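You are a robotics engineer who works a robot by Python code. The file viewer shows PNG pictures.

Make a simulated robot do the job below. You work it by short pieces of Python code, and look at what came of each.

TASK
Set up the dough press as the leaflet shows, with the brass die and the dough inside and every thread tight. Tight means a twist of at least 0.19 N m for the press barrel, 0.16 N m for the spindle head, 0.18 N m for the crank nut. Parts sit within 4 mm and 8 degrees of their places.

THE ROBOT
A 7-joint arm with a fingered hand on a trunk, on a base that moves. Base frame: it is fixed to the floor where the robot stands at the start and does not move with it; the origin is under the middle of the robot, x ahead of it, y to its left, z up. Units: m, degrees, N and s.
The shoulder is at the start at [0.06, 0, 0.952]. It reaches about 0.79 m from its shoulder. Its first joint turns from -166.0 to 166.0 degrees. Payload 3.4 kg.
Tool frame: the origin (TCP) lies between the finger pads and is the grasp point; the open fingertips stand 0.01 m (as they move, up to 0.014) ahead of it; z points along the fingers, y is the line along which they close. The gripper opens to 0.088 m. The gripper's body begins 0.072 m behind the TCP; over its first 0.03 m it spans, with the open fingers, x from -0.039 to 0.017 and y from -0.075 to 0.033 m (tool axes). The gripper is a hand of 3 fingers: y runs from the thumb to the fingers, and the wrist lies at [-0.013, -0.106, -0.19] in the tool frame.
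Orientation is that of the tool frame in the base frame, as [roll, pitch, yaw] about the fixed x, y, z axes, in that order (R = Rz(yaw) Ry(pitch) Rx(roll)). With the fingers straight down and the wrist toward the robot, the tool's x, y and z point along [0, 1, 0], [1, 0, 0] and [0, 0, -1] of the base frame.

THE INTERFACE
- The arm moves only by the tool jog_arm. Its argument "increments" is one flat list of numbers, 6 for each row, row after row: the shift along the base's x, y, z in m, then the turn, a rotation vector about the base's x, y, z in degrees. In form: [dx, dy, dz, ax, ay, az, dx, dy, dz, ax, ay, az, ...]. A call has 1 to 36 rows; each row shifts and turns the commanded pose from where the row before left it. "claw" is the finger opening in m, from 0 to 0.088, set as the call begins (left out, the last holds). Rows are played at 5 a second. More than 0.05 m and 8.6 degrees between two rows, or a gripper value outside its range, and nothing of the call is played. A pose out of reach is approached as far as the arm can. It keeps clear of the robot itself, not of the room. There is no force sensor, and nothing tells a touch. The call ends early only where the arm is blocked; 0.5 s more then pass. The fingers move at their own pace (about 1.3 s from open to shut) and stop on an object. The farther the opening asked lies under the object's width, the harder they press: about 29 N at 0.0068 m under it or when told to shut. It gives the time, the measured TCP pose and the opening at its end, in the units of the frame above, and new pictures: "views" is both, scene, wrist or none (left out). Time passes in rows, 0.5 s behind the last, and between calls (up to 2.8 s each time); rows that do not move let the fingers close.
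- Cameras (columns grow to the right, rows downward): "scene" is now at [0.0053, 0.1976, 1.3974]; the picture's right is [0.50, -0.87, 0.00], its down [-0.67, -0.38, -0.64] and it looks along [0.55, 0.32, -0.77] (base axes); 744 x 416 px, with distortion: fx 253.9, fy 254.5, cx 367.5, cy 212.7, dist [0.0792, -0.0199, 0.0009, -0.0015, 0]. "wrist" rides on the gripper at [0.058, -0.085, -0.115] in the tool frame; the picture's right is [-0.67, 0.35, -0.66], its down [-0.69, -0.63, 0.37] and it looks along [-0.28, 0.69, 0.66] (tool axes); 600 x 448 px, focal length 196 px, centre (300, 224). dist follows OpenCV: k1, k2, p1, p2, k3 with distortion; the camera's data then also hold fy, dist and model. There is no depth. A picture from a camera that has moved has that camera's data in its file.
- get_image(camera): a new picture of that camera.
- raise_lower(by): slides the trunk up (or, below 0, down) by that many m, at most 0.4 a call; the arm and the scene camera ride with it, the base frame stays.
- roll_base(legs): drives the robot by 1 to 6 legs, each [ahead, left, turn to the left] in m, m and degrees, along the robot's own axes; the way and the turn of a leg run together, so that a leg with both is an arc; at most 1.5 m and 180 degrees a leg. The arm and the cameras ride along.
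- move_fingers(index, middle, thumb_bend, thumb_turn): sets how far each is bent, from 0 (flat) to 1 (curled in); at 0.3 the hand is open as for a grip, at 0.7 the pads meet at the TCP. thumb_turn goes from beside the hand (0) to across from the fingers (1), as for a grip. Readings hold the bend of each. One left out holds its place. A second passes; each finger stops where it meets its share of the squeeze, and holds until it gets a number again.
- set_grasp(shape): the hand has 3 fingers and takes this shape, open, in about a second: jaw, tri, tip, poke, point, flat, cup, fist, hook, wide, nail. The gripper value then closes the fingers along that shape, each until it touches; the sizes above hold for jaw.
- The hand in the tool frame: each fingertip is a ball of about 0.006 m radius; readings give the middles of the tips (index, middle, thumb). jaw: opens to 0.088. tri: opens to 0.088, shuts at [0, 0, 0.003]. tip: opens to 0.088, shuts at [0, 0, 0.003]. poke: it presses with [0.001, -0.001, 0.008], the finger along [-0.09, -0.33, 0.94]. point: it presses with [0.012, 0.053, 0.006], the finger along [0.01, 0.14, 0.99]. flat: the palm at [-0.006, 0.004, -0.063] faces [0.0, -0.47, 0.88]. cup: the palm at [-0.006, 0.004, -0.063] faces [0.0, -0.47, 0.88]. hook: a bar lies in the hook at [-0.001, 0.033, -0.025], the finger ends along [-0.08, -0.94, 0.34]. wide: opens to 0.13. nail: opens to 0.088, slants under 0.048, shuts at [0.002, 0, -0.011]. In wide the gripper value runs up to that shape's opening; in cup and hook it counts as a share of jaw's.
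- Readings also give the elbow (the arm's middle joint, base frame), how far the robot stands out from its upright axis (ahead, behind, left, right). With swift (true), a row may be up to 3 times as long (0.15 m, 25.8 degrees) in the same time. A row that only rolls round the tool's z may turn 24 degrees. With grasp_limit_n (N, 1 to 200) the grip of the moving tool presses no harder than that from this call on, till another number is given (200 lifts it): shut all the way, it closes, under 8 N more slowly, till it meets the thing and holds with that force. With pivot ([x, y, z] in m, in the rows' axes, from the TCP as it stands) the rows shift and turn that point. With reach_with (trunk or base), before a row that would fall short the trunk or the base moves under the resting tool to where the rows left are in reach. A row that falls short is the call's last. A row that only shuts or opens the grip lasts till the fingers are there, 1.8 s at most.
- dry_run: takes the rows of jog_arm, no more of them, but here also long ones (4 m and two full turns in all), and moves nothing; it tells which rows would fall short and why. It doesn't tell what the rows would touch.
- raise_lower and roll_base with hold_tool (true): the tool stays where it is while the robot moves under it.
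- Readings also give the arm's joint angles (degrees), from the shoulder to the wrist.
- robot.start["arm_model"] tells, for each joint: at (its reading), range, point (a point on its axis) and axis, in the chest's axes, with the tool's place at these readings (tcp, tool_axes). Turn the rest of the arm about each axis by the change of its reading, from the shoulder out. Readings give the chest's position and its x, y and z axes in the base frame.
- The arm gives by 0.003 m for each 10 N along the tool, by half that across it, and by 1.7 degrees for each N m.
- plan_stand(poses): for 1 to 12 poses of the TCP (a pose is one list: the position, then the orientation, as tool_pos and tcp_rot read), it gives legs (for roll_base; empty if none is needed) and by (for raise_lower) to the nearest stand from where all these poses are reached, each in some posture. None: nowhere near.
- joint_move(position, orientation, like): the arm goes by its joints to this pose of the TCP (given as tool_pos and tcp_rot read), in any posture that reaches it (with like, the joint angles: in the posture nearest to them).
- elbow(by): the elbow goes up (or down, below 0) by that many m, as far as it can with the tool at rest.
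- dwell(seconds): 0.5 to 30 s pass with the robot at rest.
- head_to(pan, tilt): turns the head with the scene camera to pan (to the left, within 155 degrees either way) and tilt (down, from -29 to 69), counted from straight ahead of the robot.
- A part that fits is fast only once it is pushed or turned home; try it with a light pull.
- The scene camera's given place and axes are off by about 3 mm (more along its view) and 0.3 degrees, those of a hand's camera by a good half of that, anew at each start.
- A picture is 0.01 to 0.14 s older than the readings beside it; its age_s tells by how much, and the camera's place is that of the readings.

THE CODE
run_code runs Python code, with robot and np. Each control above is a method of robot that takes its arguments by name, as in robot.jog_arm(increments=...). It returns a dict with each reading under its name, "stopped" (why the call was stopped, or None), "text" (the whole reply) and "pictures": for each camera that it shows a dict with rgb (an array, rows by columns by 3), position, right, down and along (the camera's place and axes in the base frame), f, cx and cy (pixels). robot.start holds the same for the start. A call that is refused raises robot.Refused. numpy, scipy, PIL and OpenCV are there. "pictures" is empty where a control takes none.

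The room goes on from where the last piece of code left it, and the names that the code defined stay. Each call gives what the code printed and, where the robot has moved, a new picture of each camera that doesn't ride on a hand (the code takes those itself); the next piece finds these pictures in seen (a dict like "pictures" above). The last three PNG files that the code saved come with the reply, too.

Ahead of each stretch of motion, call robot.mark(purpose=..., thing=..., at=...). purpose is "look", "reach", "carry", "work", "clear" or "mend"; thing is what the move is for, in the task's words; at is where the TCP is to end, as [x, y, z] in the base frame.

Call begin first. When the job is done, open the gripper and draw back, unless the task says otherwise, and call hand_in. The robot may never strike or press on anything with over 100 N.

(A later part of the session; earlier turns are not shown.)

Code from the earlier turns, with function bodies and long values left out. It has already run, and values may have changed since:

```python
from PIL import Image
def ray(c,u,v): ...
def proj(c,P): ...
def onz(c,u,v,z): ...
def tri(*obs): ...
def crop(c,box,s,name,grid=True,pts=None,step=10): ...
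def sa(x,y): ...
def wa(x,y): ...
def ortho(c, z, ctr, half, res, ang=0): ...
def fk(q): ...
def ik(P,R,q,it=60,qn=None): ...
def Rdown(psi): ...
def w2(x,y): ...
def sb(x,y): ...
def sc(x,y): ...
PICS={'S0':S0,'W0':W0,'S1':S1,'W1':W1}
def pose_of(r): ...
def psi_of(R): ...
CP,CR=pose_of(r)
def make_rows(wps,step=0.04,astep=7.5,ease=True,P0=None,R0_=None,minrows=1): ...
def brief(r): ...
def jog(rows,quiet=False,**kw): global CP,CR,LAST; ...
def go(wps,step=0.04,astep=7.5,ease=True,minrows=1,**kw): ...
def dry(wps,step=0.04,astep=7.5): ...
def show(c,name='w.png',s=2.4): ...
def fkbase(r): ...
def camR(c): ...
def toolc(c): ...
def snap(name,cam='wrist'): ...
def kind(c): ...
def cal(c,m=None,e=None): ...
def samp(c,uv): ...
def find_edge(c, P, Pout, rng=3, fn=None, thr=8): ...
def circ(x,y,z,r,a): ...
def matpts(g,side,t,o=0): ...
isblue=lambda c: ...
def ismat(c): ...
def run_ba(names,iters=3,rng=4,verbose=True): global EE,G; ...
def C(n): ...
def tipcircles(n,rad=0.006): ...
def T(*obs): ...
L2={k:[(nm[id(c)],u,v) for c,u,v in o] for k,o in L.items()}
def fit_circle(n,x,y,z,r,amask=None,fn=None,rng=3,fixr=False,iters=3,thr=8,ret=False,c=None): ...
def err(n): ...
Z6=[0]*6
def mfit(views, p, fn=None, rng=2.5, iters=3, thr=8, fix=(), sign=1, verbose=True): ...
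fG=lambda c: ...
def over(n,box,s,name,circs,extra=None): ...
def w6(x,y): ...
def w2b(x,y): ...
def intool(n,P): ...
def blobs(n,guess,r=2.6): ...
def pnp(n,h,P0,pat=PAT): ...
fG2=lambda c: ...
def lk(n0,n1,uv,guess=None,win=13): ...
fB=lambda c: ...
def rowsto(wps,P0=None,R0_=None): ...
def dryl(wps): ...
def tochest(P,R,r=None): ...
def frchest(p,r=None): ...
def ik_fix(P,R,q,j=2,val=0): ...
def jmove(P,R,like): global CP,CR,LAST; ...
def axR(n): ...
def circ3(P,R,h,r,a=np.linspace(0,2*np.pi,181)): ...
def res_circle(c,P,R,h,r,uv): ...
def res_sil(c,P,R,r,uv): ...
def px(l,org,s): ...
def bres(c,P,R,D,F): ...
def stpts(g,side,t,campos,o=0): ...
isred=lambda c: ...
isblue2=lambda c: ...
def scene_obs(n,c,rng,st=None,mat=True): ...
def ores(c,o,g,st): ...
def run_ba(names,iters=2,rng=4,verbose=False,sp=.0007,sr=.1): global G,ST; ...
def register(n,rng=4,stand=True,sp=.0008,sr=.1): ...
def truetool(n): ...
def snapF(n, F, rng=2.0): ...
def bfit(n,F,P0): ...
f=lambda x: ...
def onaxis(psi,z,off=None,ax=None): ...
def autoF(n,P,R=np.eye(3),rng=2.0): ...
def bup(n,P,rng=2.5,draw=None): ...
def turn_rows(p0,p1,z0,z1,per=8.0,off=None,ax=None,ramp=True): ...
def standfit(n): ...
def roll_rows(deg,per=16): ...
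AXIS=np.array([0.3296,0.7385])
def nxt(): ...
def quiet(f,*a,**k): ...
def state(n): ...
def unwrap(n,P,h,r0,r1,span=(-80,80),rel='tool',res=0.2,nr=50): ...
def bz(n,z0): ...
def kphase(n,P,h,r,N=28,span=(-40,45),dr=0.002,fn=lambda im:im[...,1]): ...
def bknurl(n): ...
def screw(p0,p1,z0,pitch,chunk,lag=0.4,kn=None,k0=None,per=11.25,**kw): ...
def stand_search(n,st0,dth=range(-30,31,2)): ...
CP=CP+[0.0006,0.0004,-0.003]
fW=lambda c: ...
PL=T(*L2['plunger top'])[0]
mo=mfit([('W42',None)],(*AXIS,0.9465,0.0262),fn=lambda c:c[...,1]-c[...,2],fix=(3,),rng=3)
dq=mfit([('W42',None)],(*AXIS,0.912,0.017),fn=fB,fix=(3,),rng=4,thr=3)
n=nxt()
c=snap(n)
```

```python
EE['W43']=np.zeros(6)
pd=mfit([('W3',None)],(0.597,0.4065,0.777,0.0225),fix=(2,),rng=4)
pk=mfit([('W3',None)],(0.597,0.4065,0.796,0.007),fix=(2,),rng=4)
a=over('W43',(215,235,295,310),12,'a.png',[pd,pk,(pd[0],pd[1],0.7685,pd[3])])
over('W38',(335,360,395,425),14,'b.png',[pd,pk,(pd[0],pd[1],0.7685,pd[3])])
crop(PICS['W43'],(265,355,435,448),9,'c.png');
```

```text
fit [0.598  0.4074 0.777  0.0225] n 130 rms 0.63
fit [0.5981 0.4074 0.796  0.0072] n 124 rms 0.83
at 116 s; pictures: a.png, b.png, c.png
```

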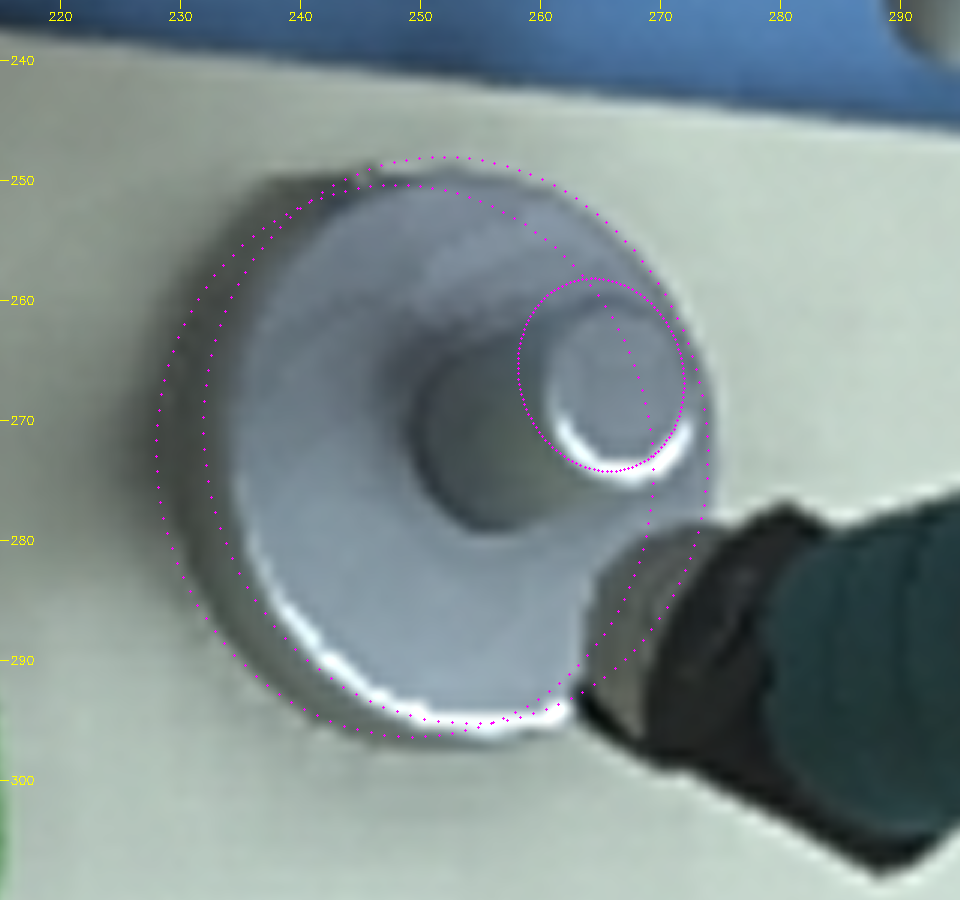

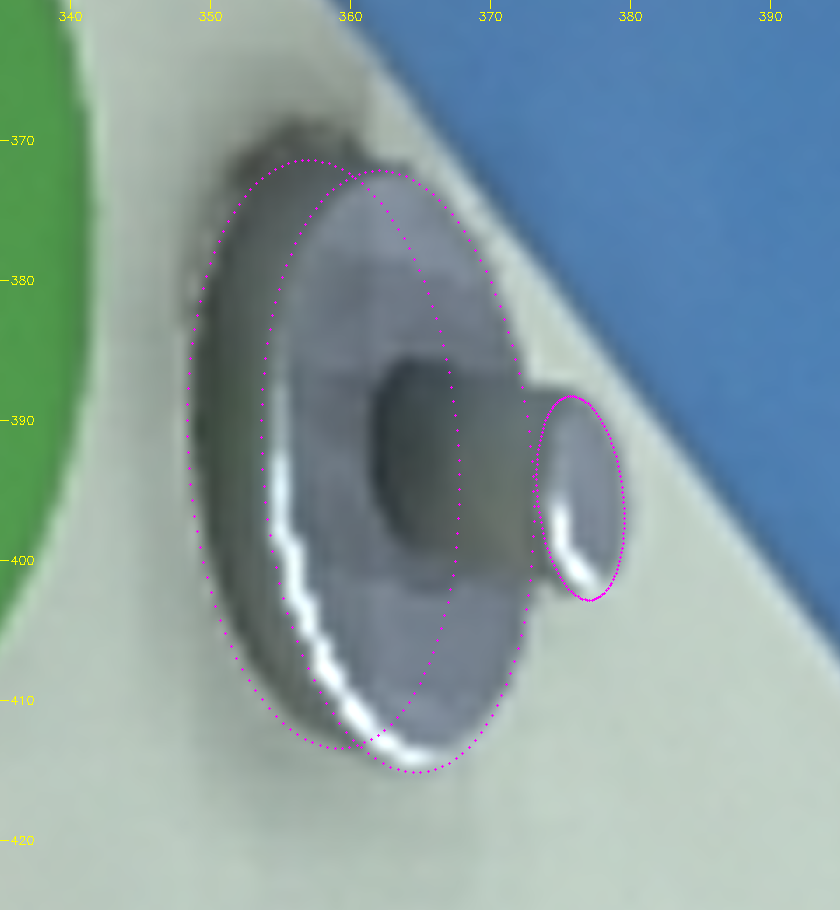

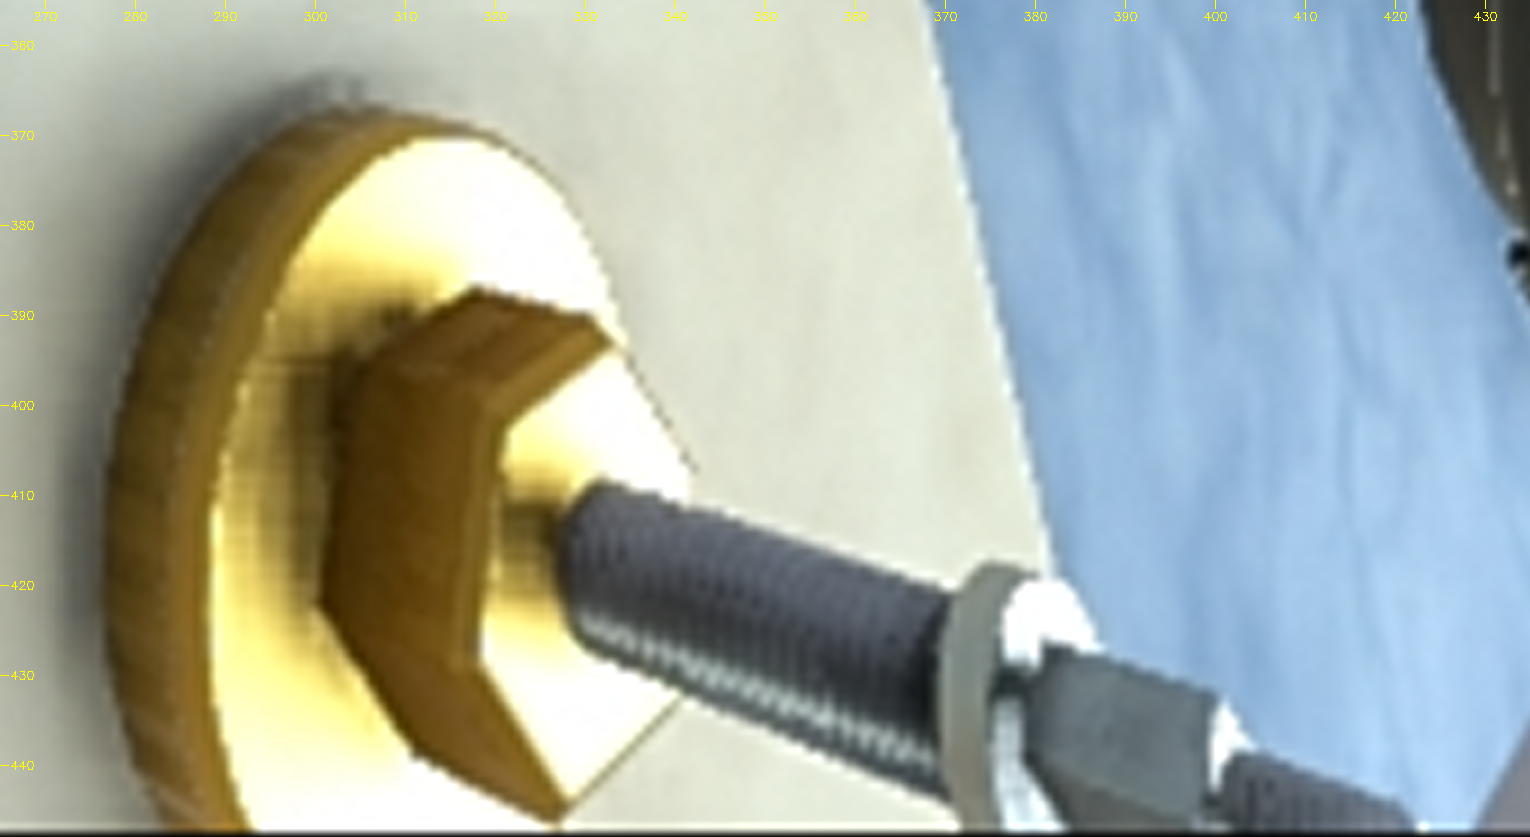

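```python
AXIS=np.array([0.3297,0.7384]);PL=np.array([0.598,0.4072,0.7965]);OFFP=np.array([-0.0018,0.0003,0])
Pg,Rg=onaxis(-15,0.7925,OFFP,PL[:2]);Pg+=[-0.0003,0.0008,0]
go([(Pg,Rg)],step=0.013,claw=0.034,quiet=True)
nA=nxt();snap(nA)
jog(Z6,claw=0.0,grasp_limit_n=15)
nA2=nxt();snap(nA2)
a=over(nA,(225,215,325,315),9,None,[pd,pk]);b=over(nA2,(225,215,325,315),9,None,[pd,pk]);Image.fromarray(np.hstack([a,b])).save('d.png')
```

```text
W44 rest pose [0.5972 0.4111 0.7919] psi -14.94 err mm [-0.7  1.3 -0.6] rot err [-0.18  0.19  0.07]
t 119.4 pos [0.5983 0.4096 0.7924] psi -14.9 rot [-180.0, 0.1, 75.1] w 0.0067 stop None 
   err mm [ 0.4 -0.2 -0.1] rot err [-0.1   0.03  0.1 ] q [8.4, 59.6, -16.5, 85.1, -21.8, 2.4, 47.0] 
   tips [[0.0047, 0.008, 0.003], [-0.0097, 0.0098, 0.0035], [0.0013, -0.0102, 0.0021]] bend [0.69, 0.66, 0.67, 1.0]
W45 rest pose [0.5972 0.4111 0.7918] psi -14.93 err mm [-0.7  1.3 -0.7] rot err [-0.19  0.16  0.07]
at 119 s; pictures: scene, d.png
```

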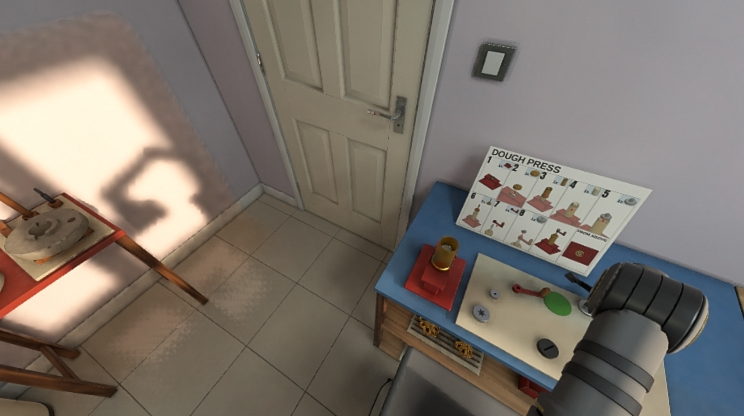

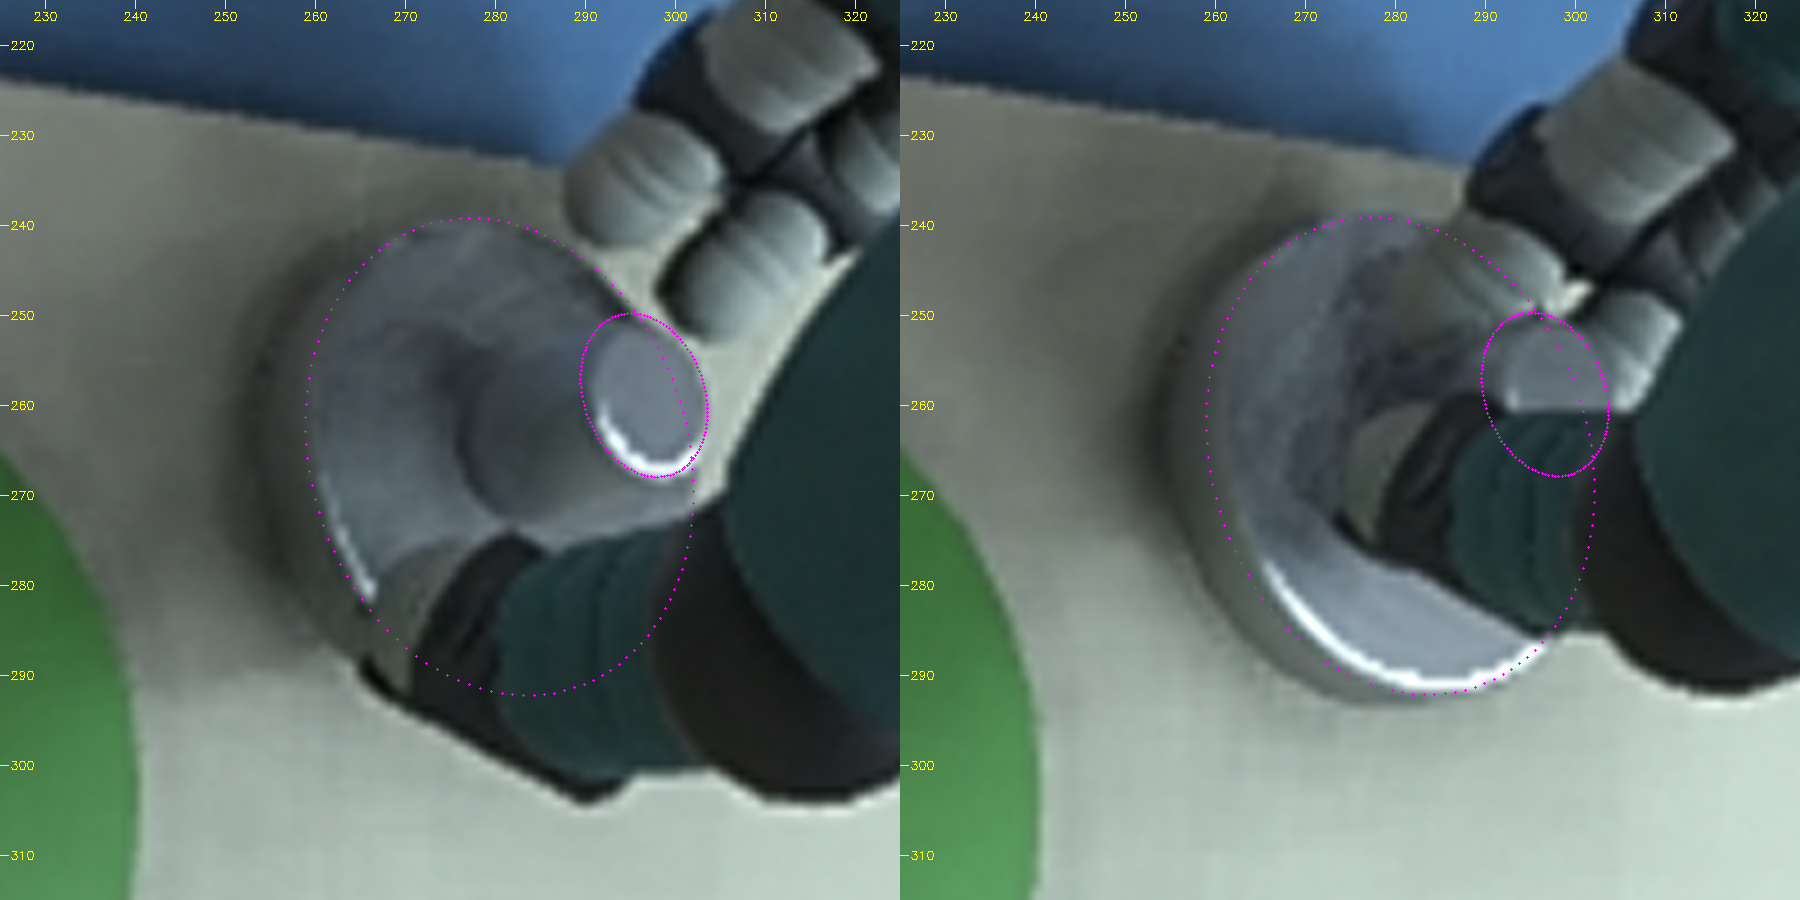

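```python
OFFP=np.array([-0.0038,0.0012,0])
Pt,Rt=onaxis(20,0.982,OFFP)
robot.mark(purpose='carry',thing='plunger',at=[float(Pt[0]),float(Pt[1]),0.95])
go([(CP+[0,0,0.04],Rg),([0.56,0.455,0.92],Rdown(-10)),([0.45,0.59,0.99],Rdown(5)),(Pt+[0.02,-0.025,0.018],Rdown(18)),(Pt+[0,0,0.008],Rt),(Pt,Rt)],step=0.035)
nB=nxt();snap(nB);register(nB)
t,R=toolc(PICS[nB]);dd=t+R@intool(nA2,[pd[0]+.0007,pd[1],0.777]);print(dd)
over(nB,(215,215,325,315),11,'a.png',[(*dd,0.0225),(dd[0],dd[1],dd[2]-0.009,0.0225),(*AXIS,0.946,0.0246)]);
```

```text
t 123.5 pos [0.3262 0.7419 0.9807] psi 19.9 rot [-179.9, 0.1, 109.9] w 0.0063 stop None 
   err mm [-1.1  0.3 -1.3] rot err [-0.13  0.06 -0.1 ] q [-40.8, 12.6, -8.2, 118.5, -48.3, 26.1, 76.4] 
   tips [[0.0057, 0.0061, 0.002], [-0.0106, 0.0097, 0.0037], [0.0008, -0.0077, 0.0018]] bend [0.71, 0.66, 0.67, 1.0]
W46 rest pose [0.3275 0.7424 0.9813] psi 19.94 err mm [ 0.3  0.8 -0.7] rot err [-0.28  0.16 -0.06]
reg W46 [-0.5  -0.64 -0.74] [-0.04  0.04  0.04] [(0, 51, -0.03, 0.05), (5, 11, 0.13, 0.13), (1, 15, -0.06, 0.11), (6, 35, 0.03, 0.12), (7, 35, -0.03, 0.47), (3, 30, 0.1, 0.18), (8, 22, -0.06, 0.09), (4, 23, -0.1, 0.16)]
[0.3308 0.7402 0.9666]
at 123 s; pictures: scene, a.png
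```

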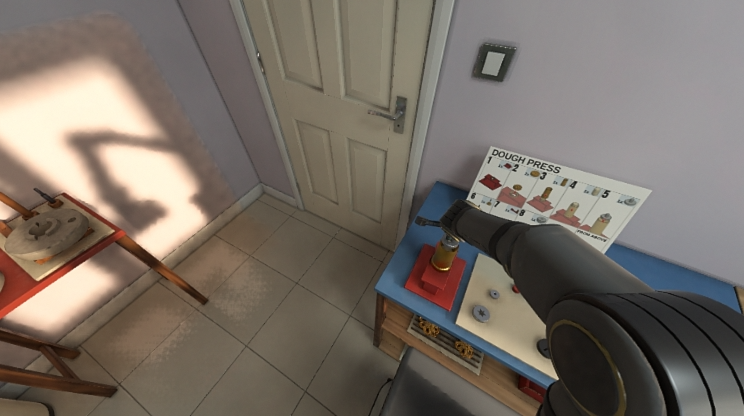

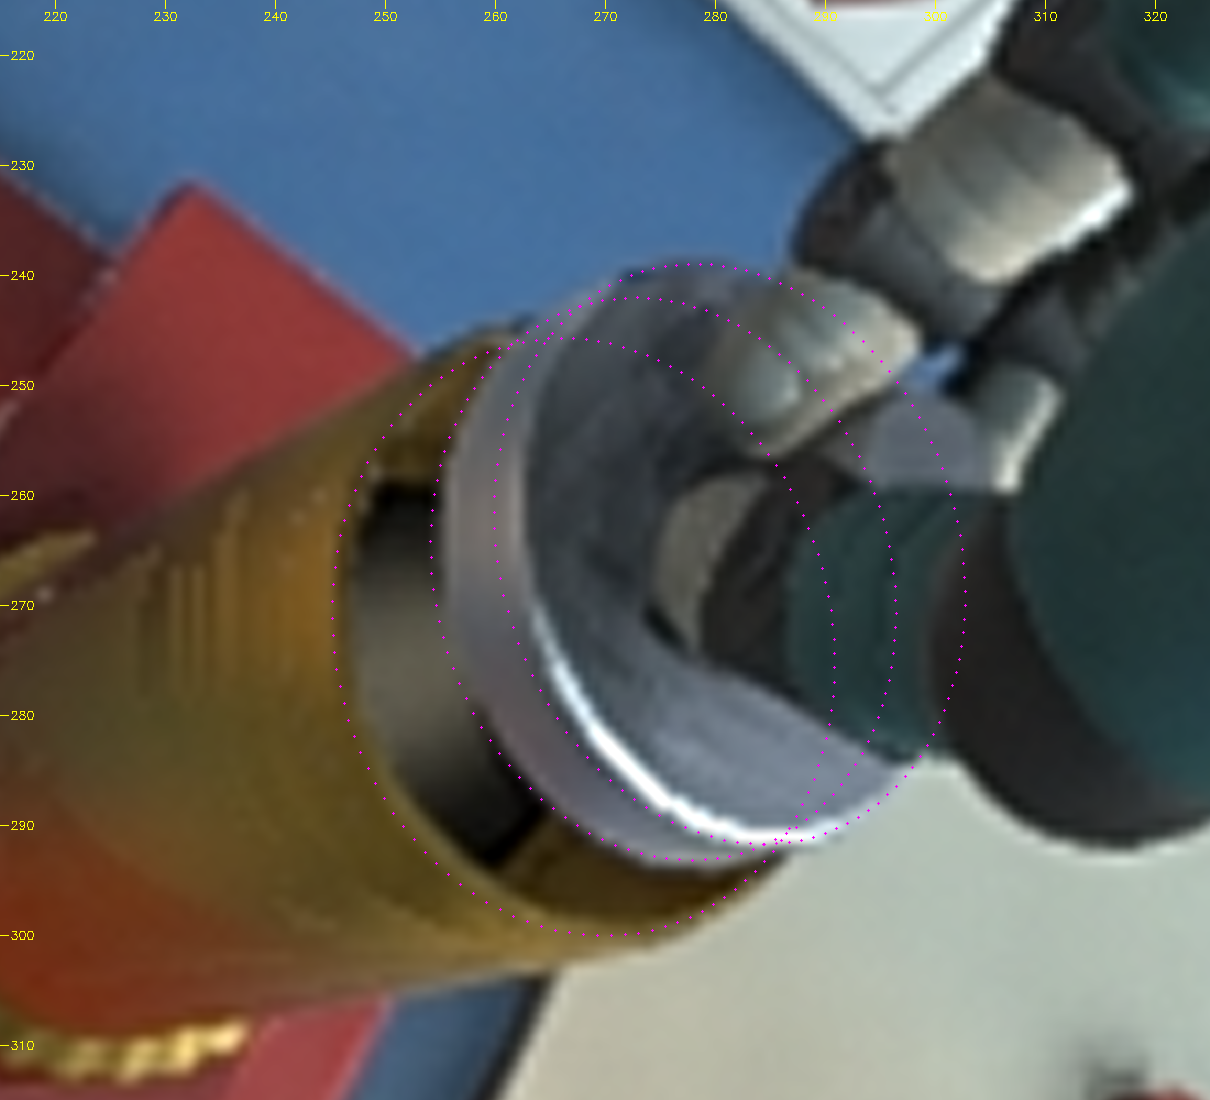

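```python
q=mfit([(nB,[(100,235)])],(dd[0]+.0007,dd[1],dd[2]-0.009,0.0225),fn=fW,fix=(2,3),rng=2.5)
q2=mfit([(nB,[(85,300)])],(dd[0]+.001,dd[1],dd[2]-0.0003,0.0216),fn=lambda c:c[...,1],fix=(2,),rng=2.5)
qa=mfit([(nA2,[(130,265)])],(pd[0]+.001,pd[1],0.7767,0.022),fn=lambda c:c[...,1],fix=(2,),rng=2.5)
m=mfit([(nB,[(90,260)])],(*AXIS,0.946,0.024),fn=fB,sign=-1,fix=(2,),rng=2.5)
m2=mfit([(nB,[(90,260)])],(*AXIS,0.946,0.024),fn=fB,sign=-1,fix=(0,1),rng=2.5)
over(nB,(215,215,325,315),11,'a.png',[q,m2]);
```

```text
fit [0.3312 0.7397 0.9576 0.0225] n 51 rms 0.38
fit [0.3319 0.7392 0.9663 0.0223] n 46 rms 0.42
fit [0.5995 0.406  0.7767 0.0231] n 47 rms 0.39
fit [0.3323 0.7381 0.946  0.0253] n 52 rms 0.84
fit [0.3297 0.7384 0.9493 0.0244] n 50 rms 0.77
at 123 s; pictures: a.png
```

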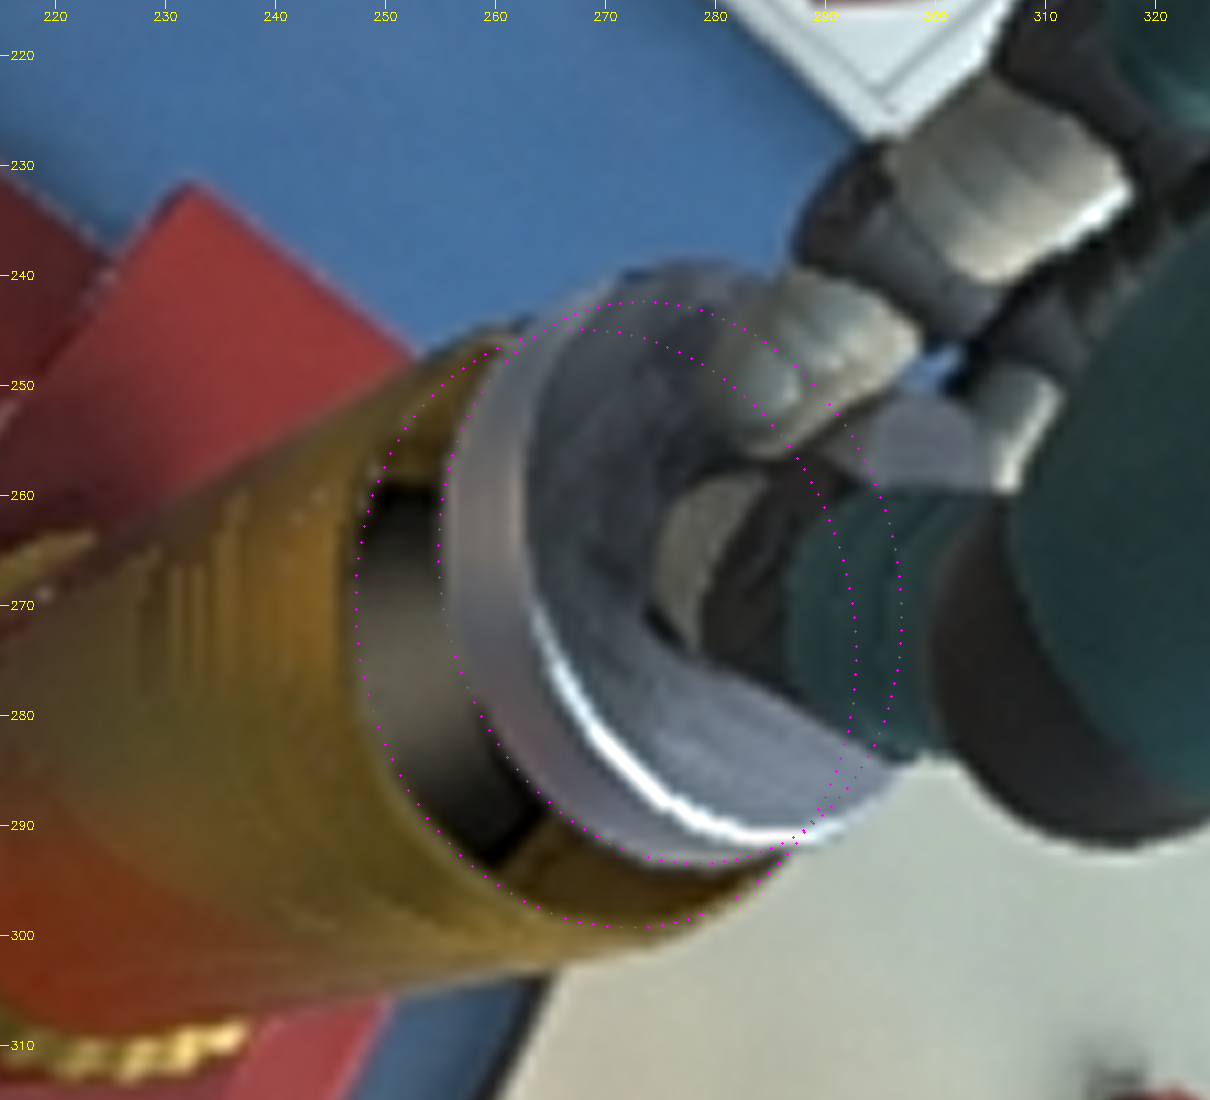

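```python
d_=np.array([-0.0008,-0.0014,0])
go([(CP+d_+[0,0,-0.006],CR),(CP+d_+[0,0,-0.031],CR)],step=0.006)
n=nxt();c=snap(n);register(n);over(n,(225,210,335,315),11,'a.png',[(*AXIS,0.9485,0.0244)]);
```

```text
t 125.4 pos [0.3257 0.7412 0.9506] psi 20.0 rot [-180.0, 0.2, 110.0] w 0.0058 stop None 
   err mm [-0.8  1.  -0.4] rot err [-0.19 -0.07 -0.  ] q [-43.4, 16.7, -11.1, 120.1, -55.9, 21.9, 85.7] 
   tips [[0.0068, 0.005, 0.0012], [-0.0106, 0.0097, 0.0037], [0.0008, -0.0077, 0.0018]] bend [0.71, 0.66, 0.68, 1.0]
W47 rest pose [0.3243 0.7417 0.95  ] psi 19.87 err mm [-2.2  1.5 -1. ] rot err [-0.28  0.15 -0.13]
reg W47 [ 0.92 -0.89  0.44] [ 0.09  0.06 -0.02] [(0, 51, -0.03, 0.07), (5, 11, 0.21, 0.16), (1, 9, -0.07, 0.12), (6, 35, 0.02, 0.15), (7, 35, -0.07, 0.52), (3, 29, 0.09, 0.16), (8, 22, 0.01, 0.16), (4, 27, -0.03, 0.28)]
at 125 s; pictures: scene, a.png
```

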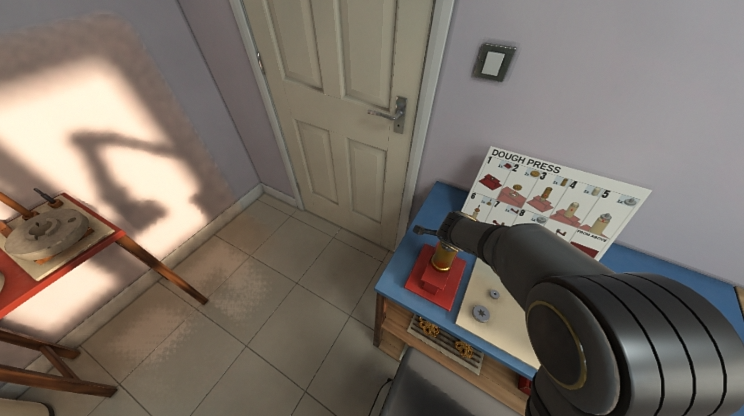

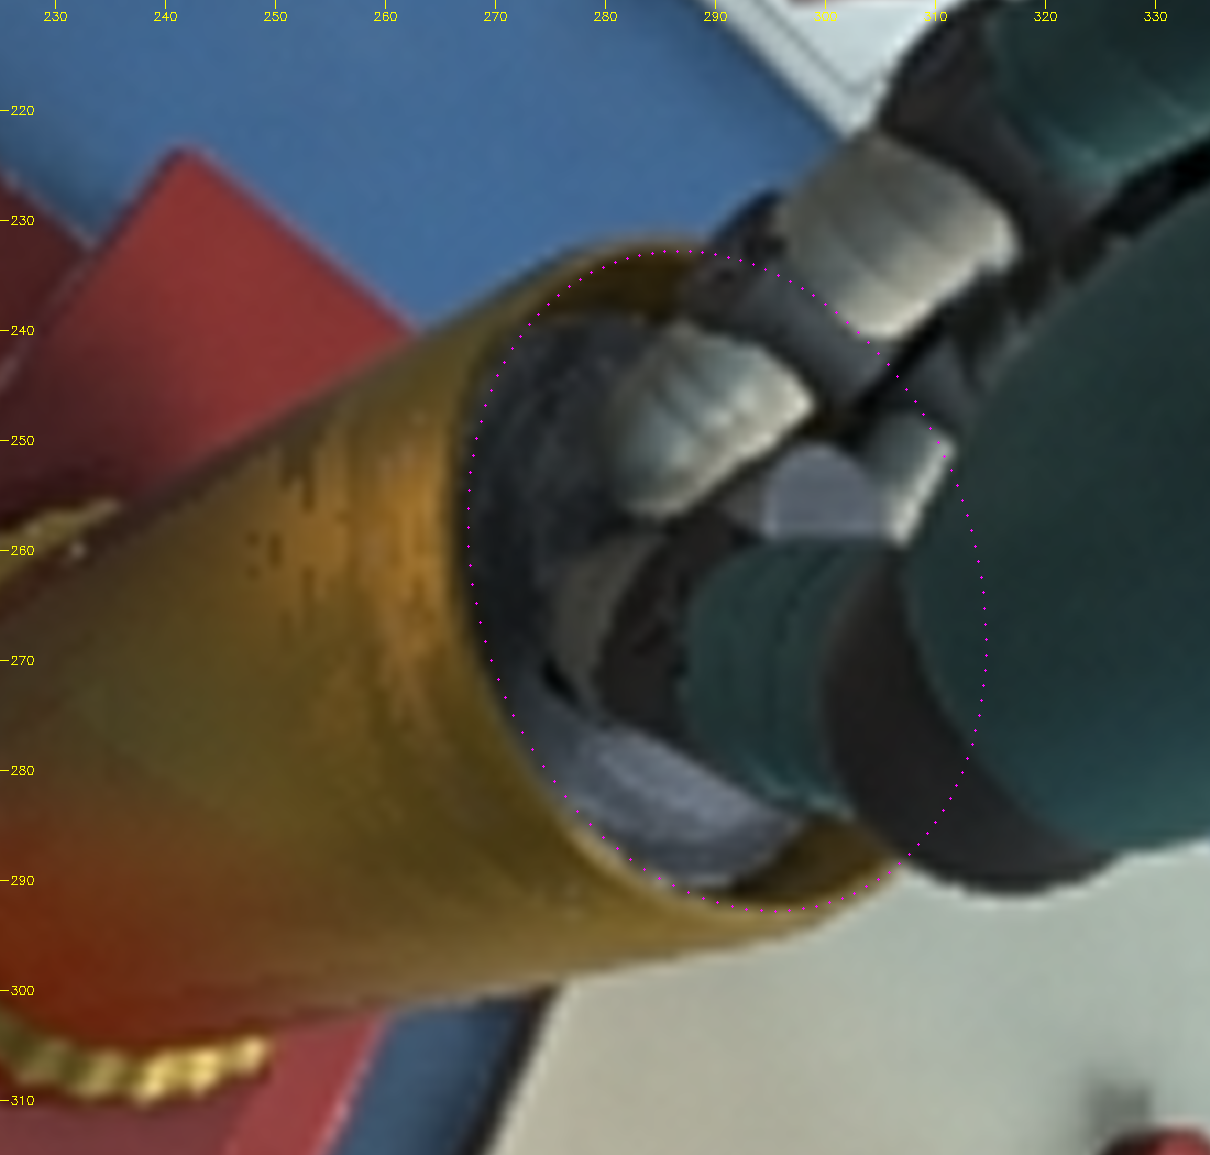

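```python
robot.mark(purpose='clear',thing='plunger',at=[0.328,0.738,0.985])
jog([[0,0,0.0005,0,0,0],Z6,[0,0,0.008,0,0,0],[0,0,0.014,0,0,0],[0.002,-0.003,0.014,0,0,-3]],claw=0.024,quiet=True)
robot.mark(purpose='reach',thing='spindle head',at=[0.5035,0.3155,0.80])
go([([0.385,0.655,0.99],Rdown(-15))],step=0.03,claw=0.075)
n=nxt();c=snap(n);register(n)
over(n,(40,250,190,385),8,'a.png',[(*AXIS,0.9205,0.022),(*AXIS,0.939,0.0065)]);
mfit([(n,None)],(*AXIS,0.939,0.0072),fix=(3,),rng=3,thr=3)
crop(c,(320,270,410,340),14,'b.png');
```

```text
t 129.8 pos [0.3826 0.6557 0.9892] psi -14.8 rot [-180.0, 0.0, 75.2] w 0.0764 stop None 
   err mm [-2.4  0.7 -0.8] rot err [0.  0.  0.2] q [-38.4, 13.6, -14.9, 115.6, -45.7, 42.0, 94.7] 
   tips [[0.0049, 0.0435, 0.0049], [-0.0092, 0.0429, 0.0043], [-0.0005, -0.044, 0.0035]] bend [0.36, 0.36, 0.35, 0.98]
W48 rest pose [0.3843 0.6571 0.9898] psi -14.79 err mm [-0.7  2.1 -0.2] rot err [0.06 0.19 0.21]
reg W48 [-0.65  0.58 -0.2 ] [ 0.03  0.1  -0.13] [(0, 40, 0.18, 0.14), (5, 35, -0.72, 0.81), (1, 70, 0.11, 0.11), (6, 28, -0.35, 0.12), (7, 7, 0.93, 0.19), (3, 20, -0.08, 0.14), (8, 35, 0.31, 0.1), (4, 18, 0.24, 0.28)]
fit [0.3302 0.7387 0.9276 0.0072] n 134 rms 0.62
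at 130 s; pictures: scene, a.png, b.png
```

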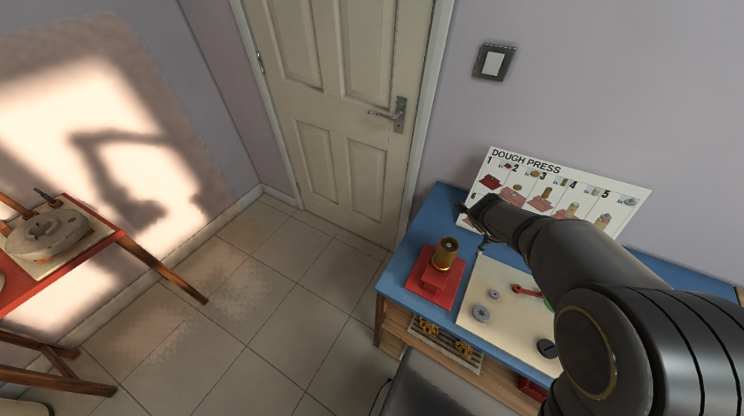

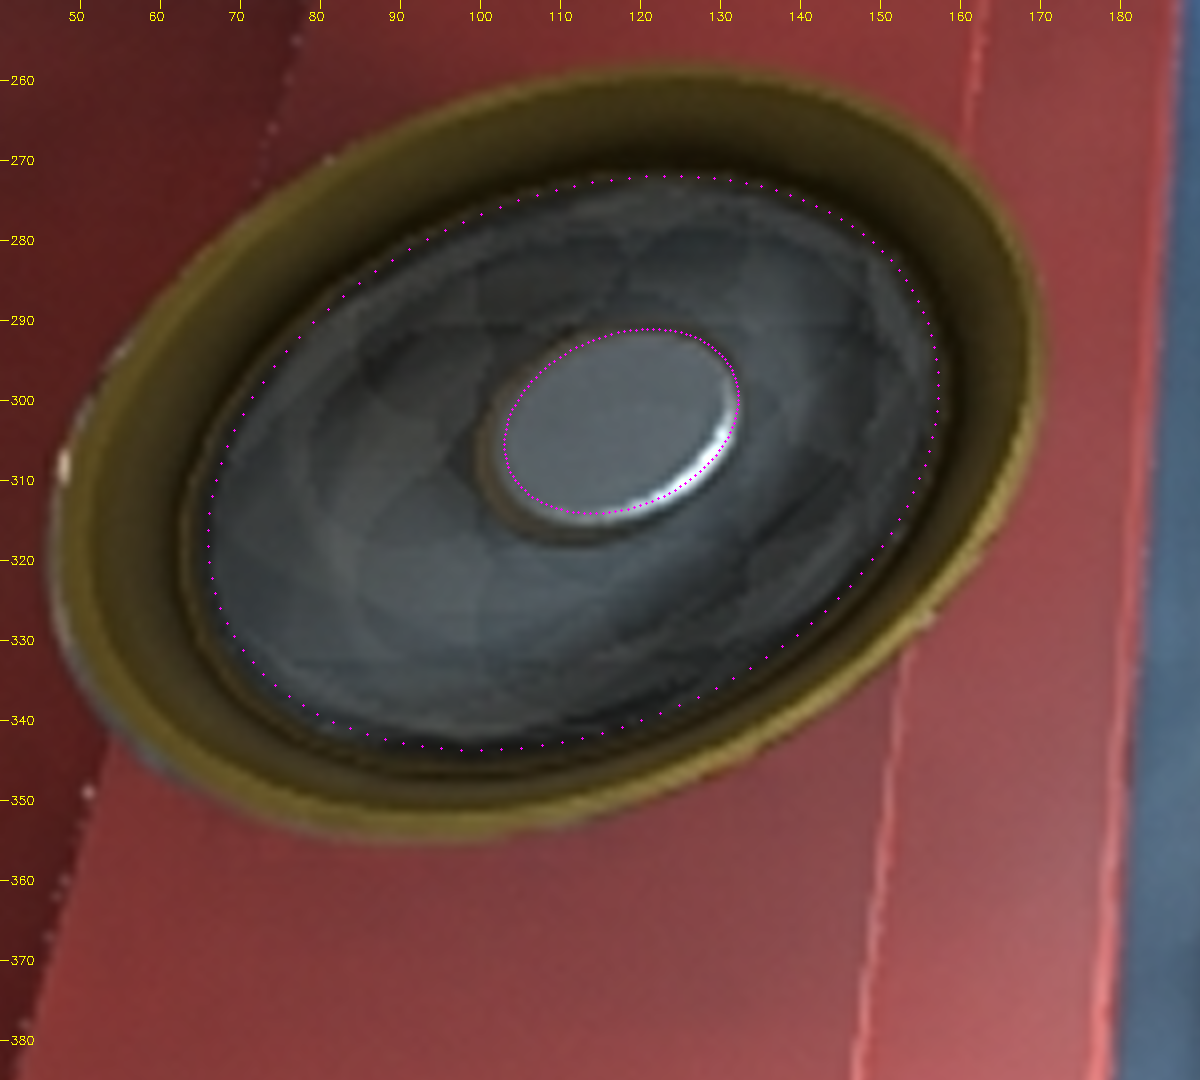

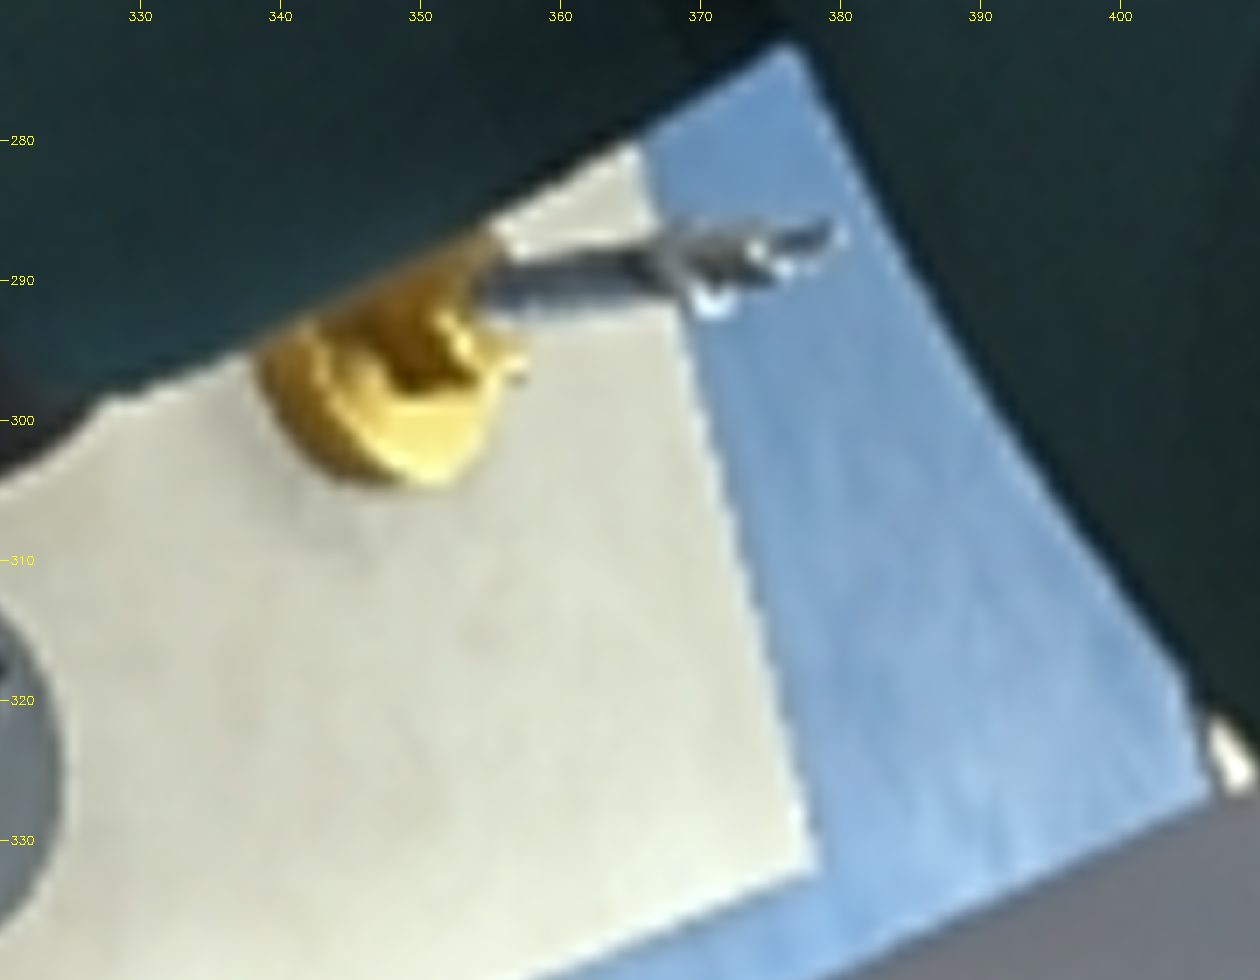

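```python
quiet(register,'W43');print(EE['W43']);EE['W43']*=0.3
fY=lambda c:c[...,1]
ct=mfit([('W43',[(-10,170)]),('W3',[(-60,90)])],(0.5035,0.3155,0.7845,0.028),fn=fY,rng=4)
def hz(n,u,v,ax):
    o,d=ray(C(n),u,v);t=-((o[:2]-ax)@d[:2])/(d[:2]@d[:2]);X=o+t*d;return round(X[2],4),round(float(np.cross(d[:2]/np.linalg.norm(d[:2]),X[:2]-ax)),4)
ax=ct[:2]
for k,o in dict(tip=[('W42',385.2,299.3),('S1',702.4,331.7)],colbot=[('W43',265+985/9,355+700/9)],sqtop=[('W42',380,300),('W43',265+1235/9,355+780/9)]).items():
    print(k,[hz(*x,ax) for x in o])
print(T(('W42',385.2,299.3),('S1',702.4,331.7),*L2['sp tip'][1:]))
def a43(x,y): return ('W43',265+x/9,355+y/9)
def a3(x,y): return ('W3',200+x/9,360+y/9)
for z in (0.798,0.800,0.802):
    print(z,[ (np.round(np.linalg.norm(q[:2]-ax),4),np.degrees(np.arctan2(*(q[:2]-ax)[::-1])).round(0)) for q in [onz(C(n),u,v,z) for n,u,v in (a43(510,425),a43(483,660),a43(568,805),a43(617,345),a3(780,403),a3(675,625),a3(915,403))]])
print([ (np.round(np.linalg.norm(q[:2]-ax),4),np.degrees(np.arctan2(*(q[:2]-ax)[::-1])).round(0)) for q in [onz(C(n),u,v,ct[2]) for n,u,v in (a43(475,287),a43(318,605),a43(412,757),a3(645,332),a3(530,570))]])
cs=[ct,(*ax,0.7685,0.0305),(*ax,ct[2]-0.002,0.0305),(*ax,0.801,0.006),(*ax,0.840,0.009),(*ax,0.844,0.009),(*ax,0.856,0.003),(*ax,0.868,0.003)]
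over('W43',(265,355,435,448),9,'c.png',cs);over('W3',(200,360,360,448),9,'b.png',cs);over('W42',(330,275,400,330),16,'a.png',cs);
```

```text
[-0.0013 -0.0017  0.0001 -0.0001  0.003  -0.001 ]
fit [0.5042 0.3161 0.7832 0.0285] n 111 rms 0.21
tip [(np.float64(0.8734), 0.0007), (np.float64(0.8687), -0.0006)]
colbot [(np.float64(0.841), 0.0004)]
sqtop [(np.float64(0.8605), 0.0005), (np.float64(0.8598), 0.001)]
(array([0.503 , 0.3157, 0.8702]), [0.0036, 0.0006, 0.001, 0.0027])
0.798 [(np.float64(0.0108), np.float64(43.0)), (np.float64(0.0113), np.float64(131.0)), (np.float64(0.0165), np.float64(-168.0)), (np.float64(0.0163), np.float64(-25.0)), (np.float64(0.0126), np.float64(-15.0)), (np.float64(0.0116), np.float64(63.0)), (np.float64(0.0169), np.float64(-76.0))]
0.8 [(np.float64(0.0125), np.float64(49.0)), (np.float64(0.0128), np.float64(124.0)), (np.float64(0.0157), np.float64(-176.0)), (np.float64(0.0156), np.float64(-17.0)), (np.float64(0.0135), np.float64(-9.0)), (np.float64(0.0131), np.float64(60.0)), (np.float64(0.016), np.float64(-71.0))]
0.802 [(np.float64(0.0143), np.float64(54.0)), (np.float64(0.0144), np.float64(117.0)), (np.float64(0.0151), np.float64(176.0)), (np.float64(0.0151), np.float64(-9.0)), (np.float64(0.0145), np.float64(-3.0)), (np.float64(0.0147), np.float64(58.0)), (np.float64(0.0152), np.float64(-64.0))]
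[(np.float64(0.0167), np.float64(-7.0)), (np.float64(0.0164), np.float64(117.0)), (np.float64(0.017), np.float64(177.0)), (np.float64(0.0163), np.float64(-3.0)), (np.float64(0.0159), np.float64(61.0))]
at 130 s; pictures: c.png, b.png, a.png
```

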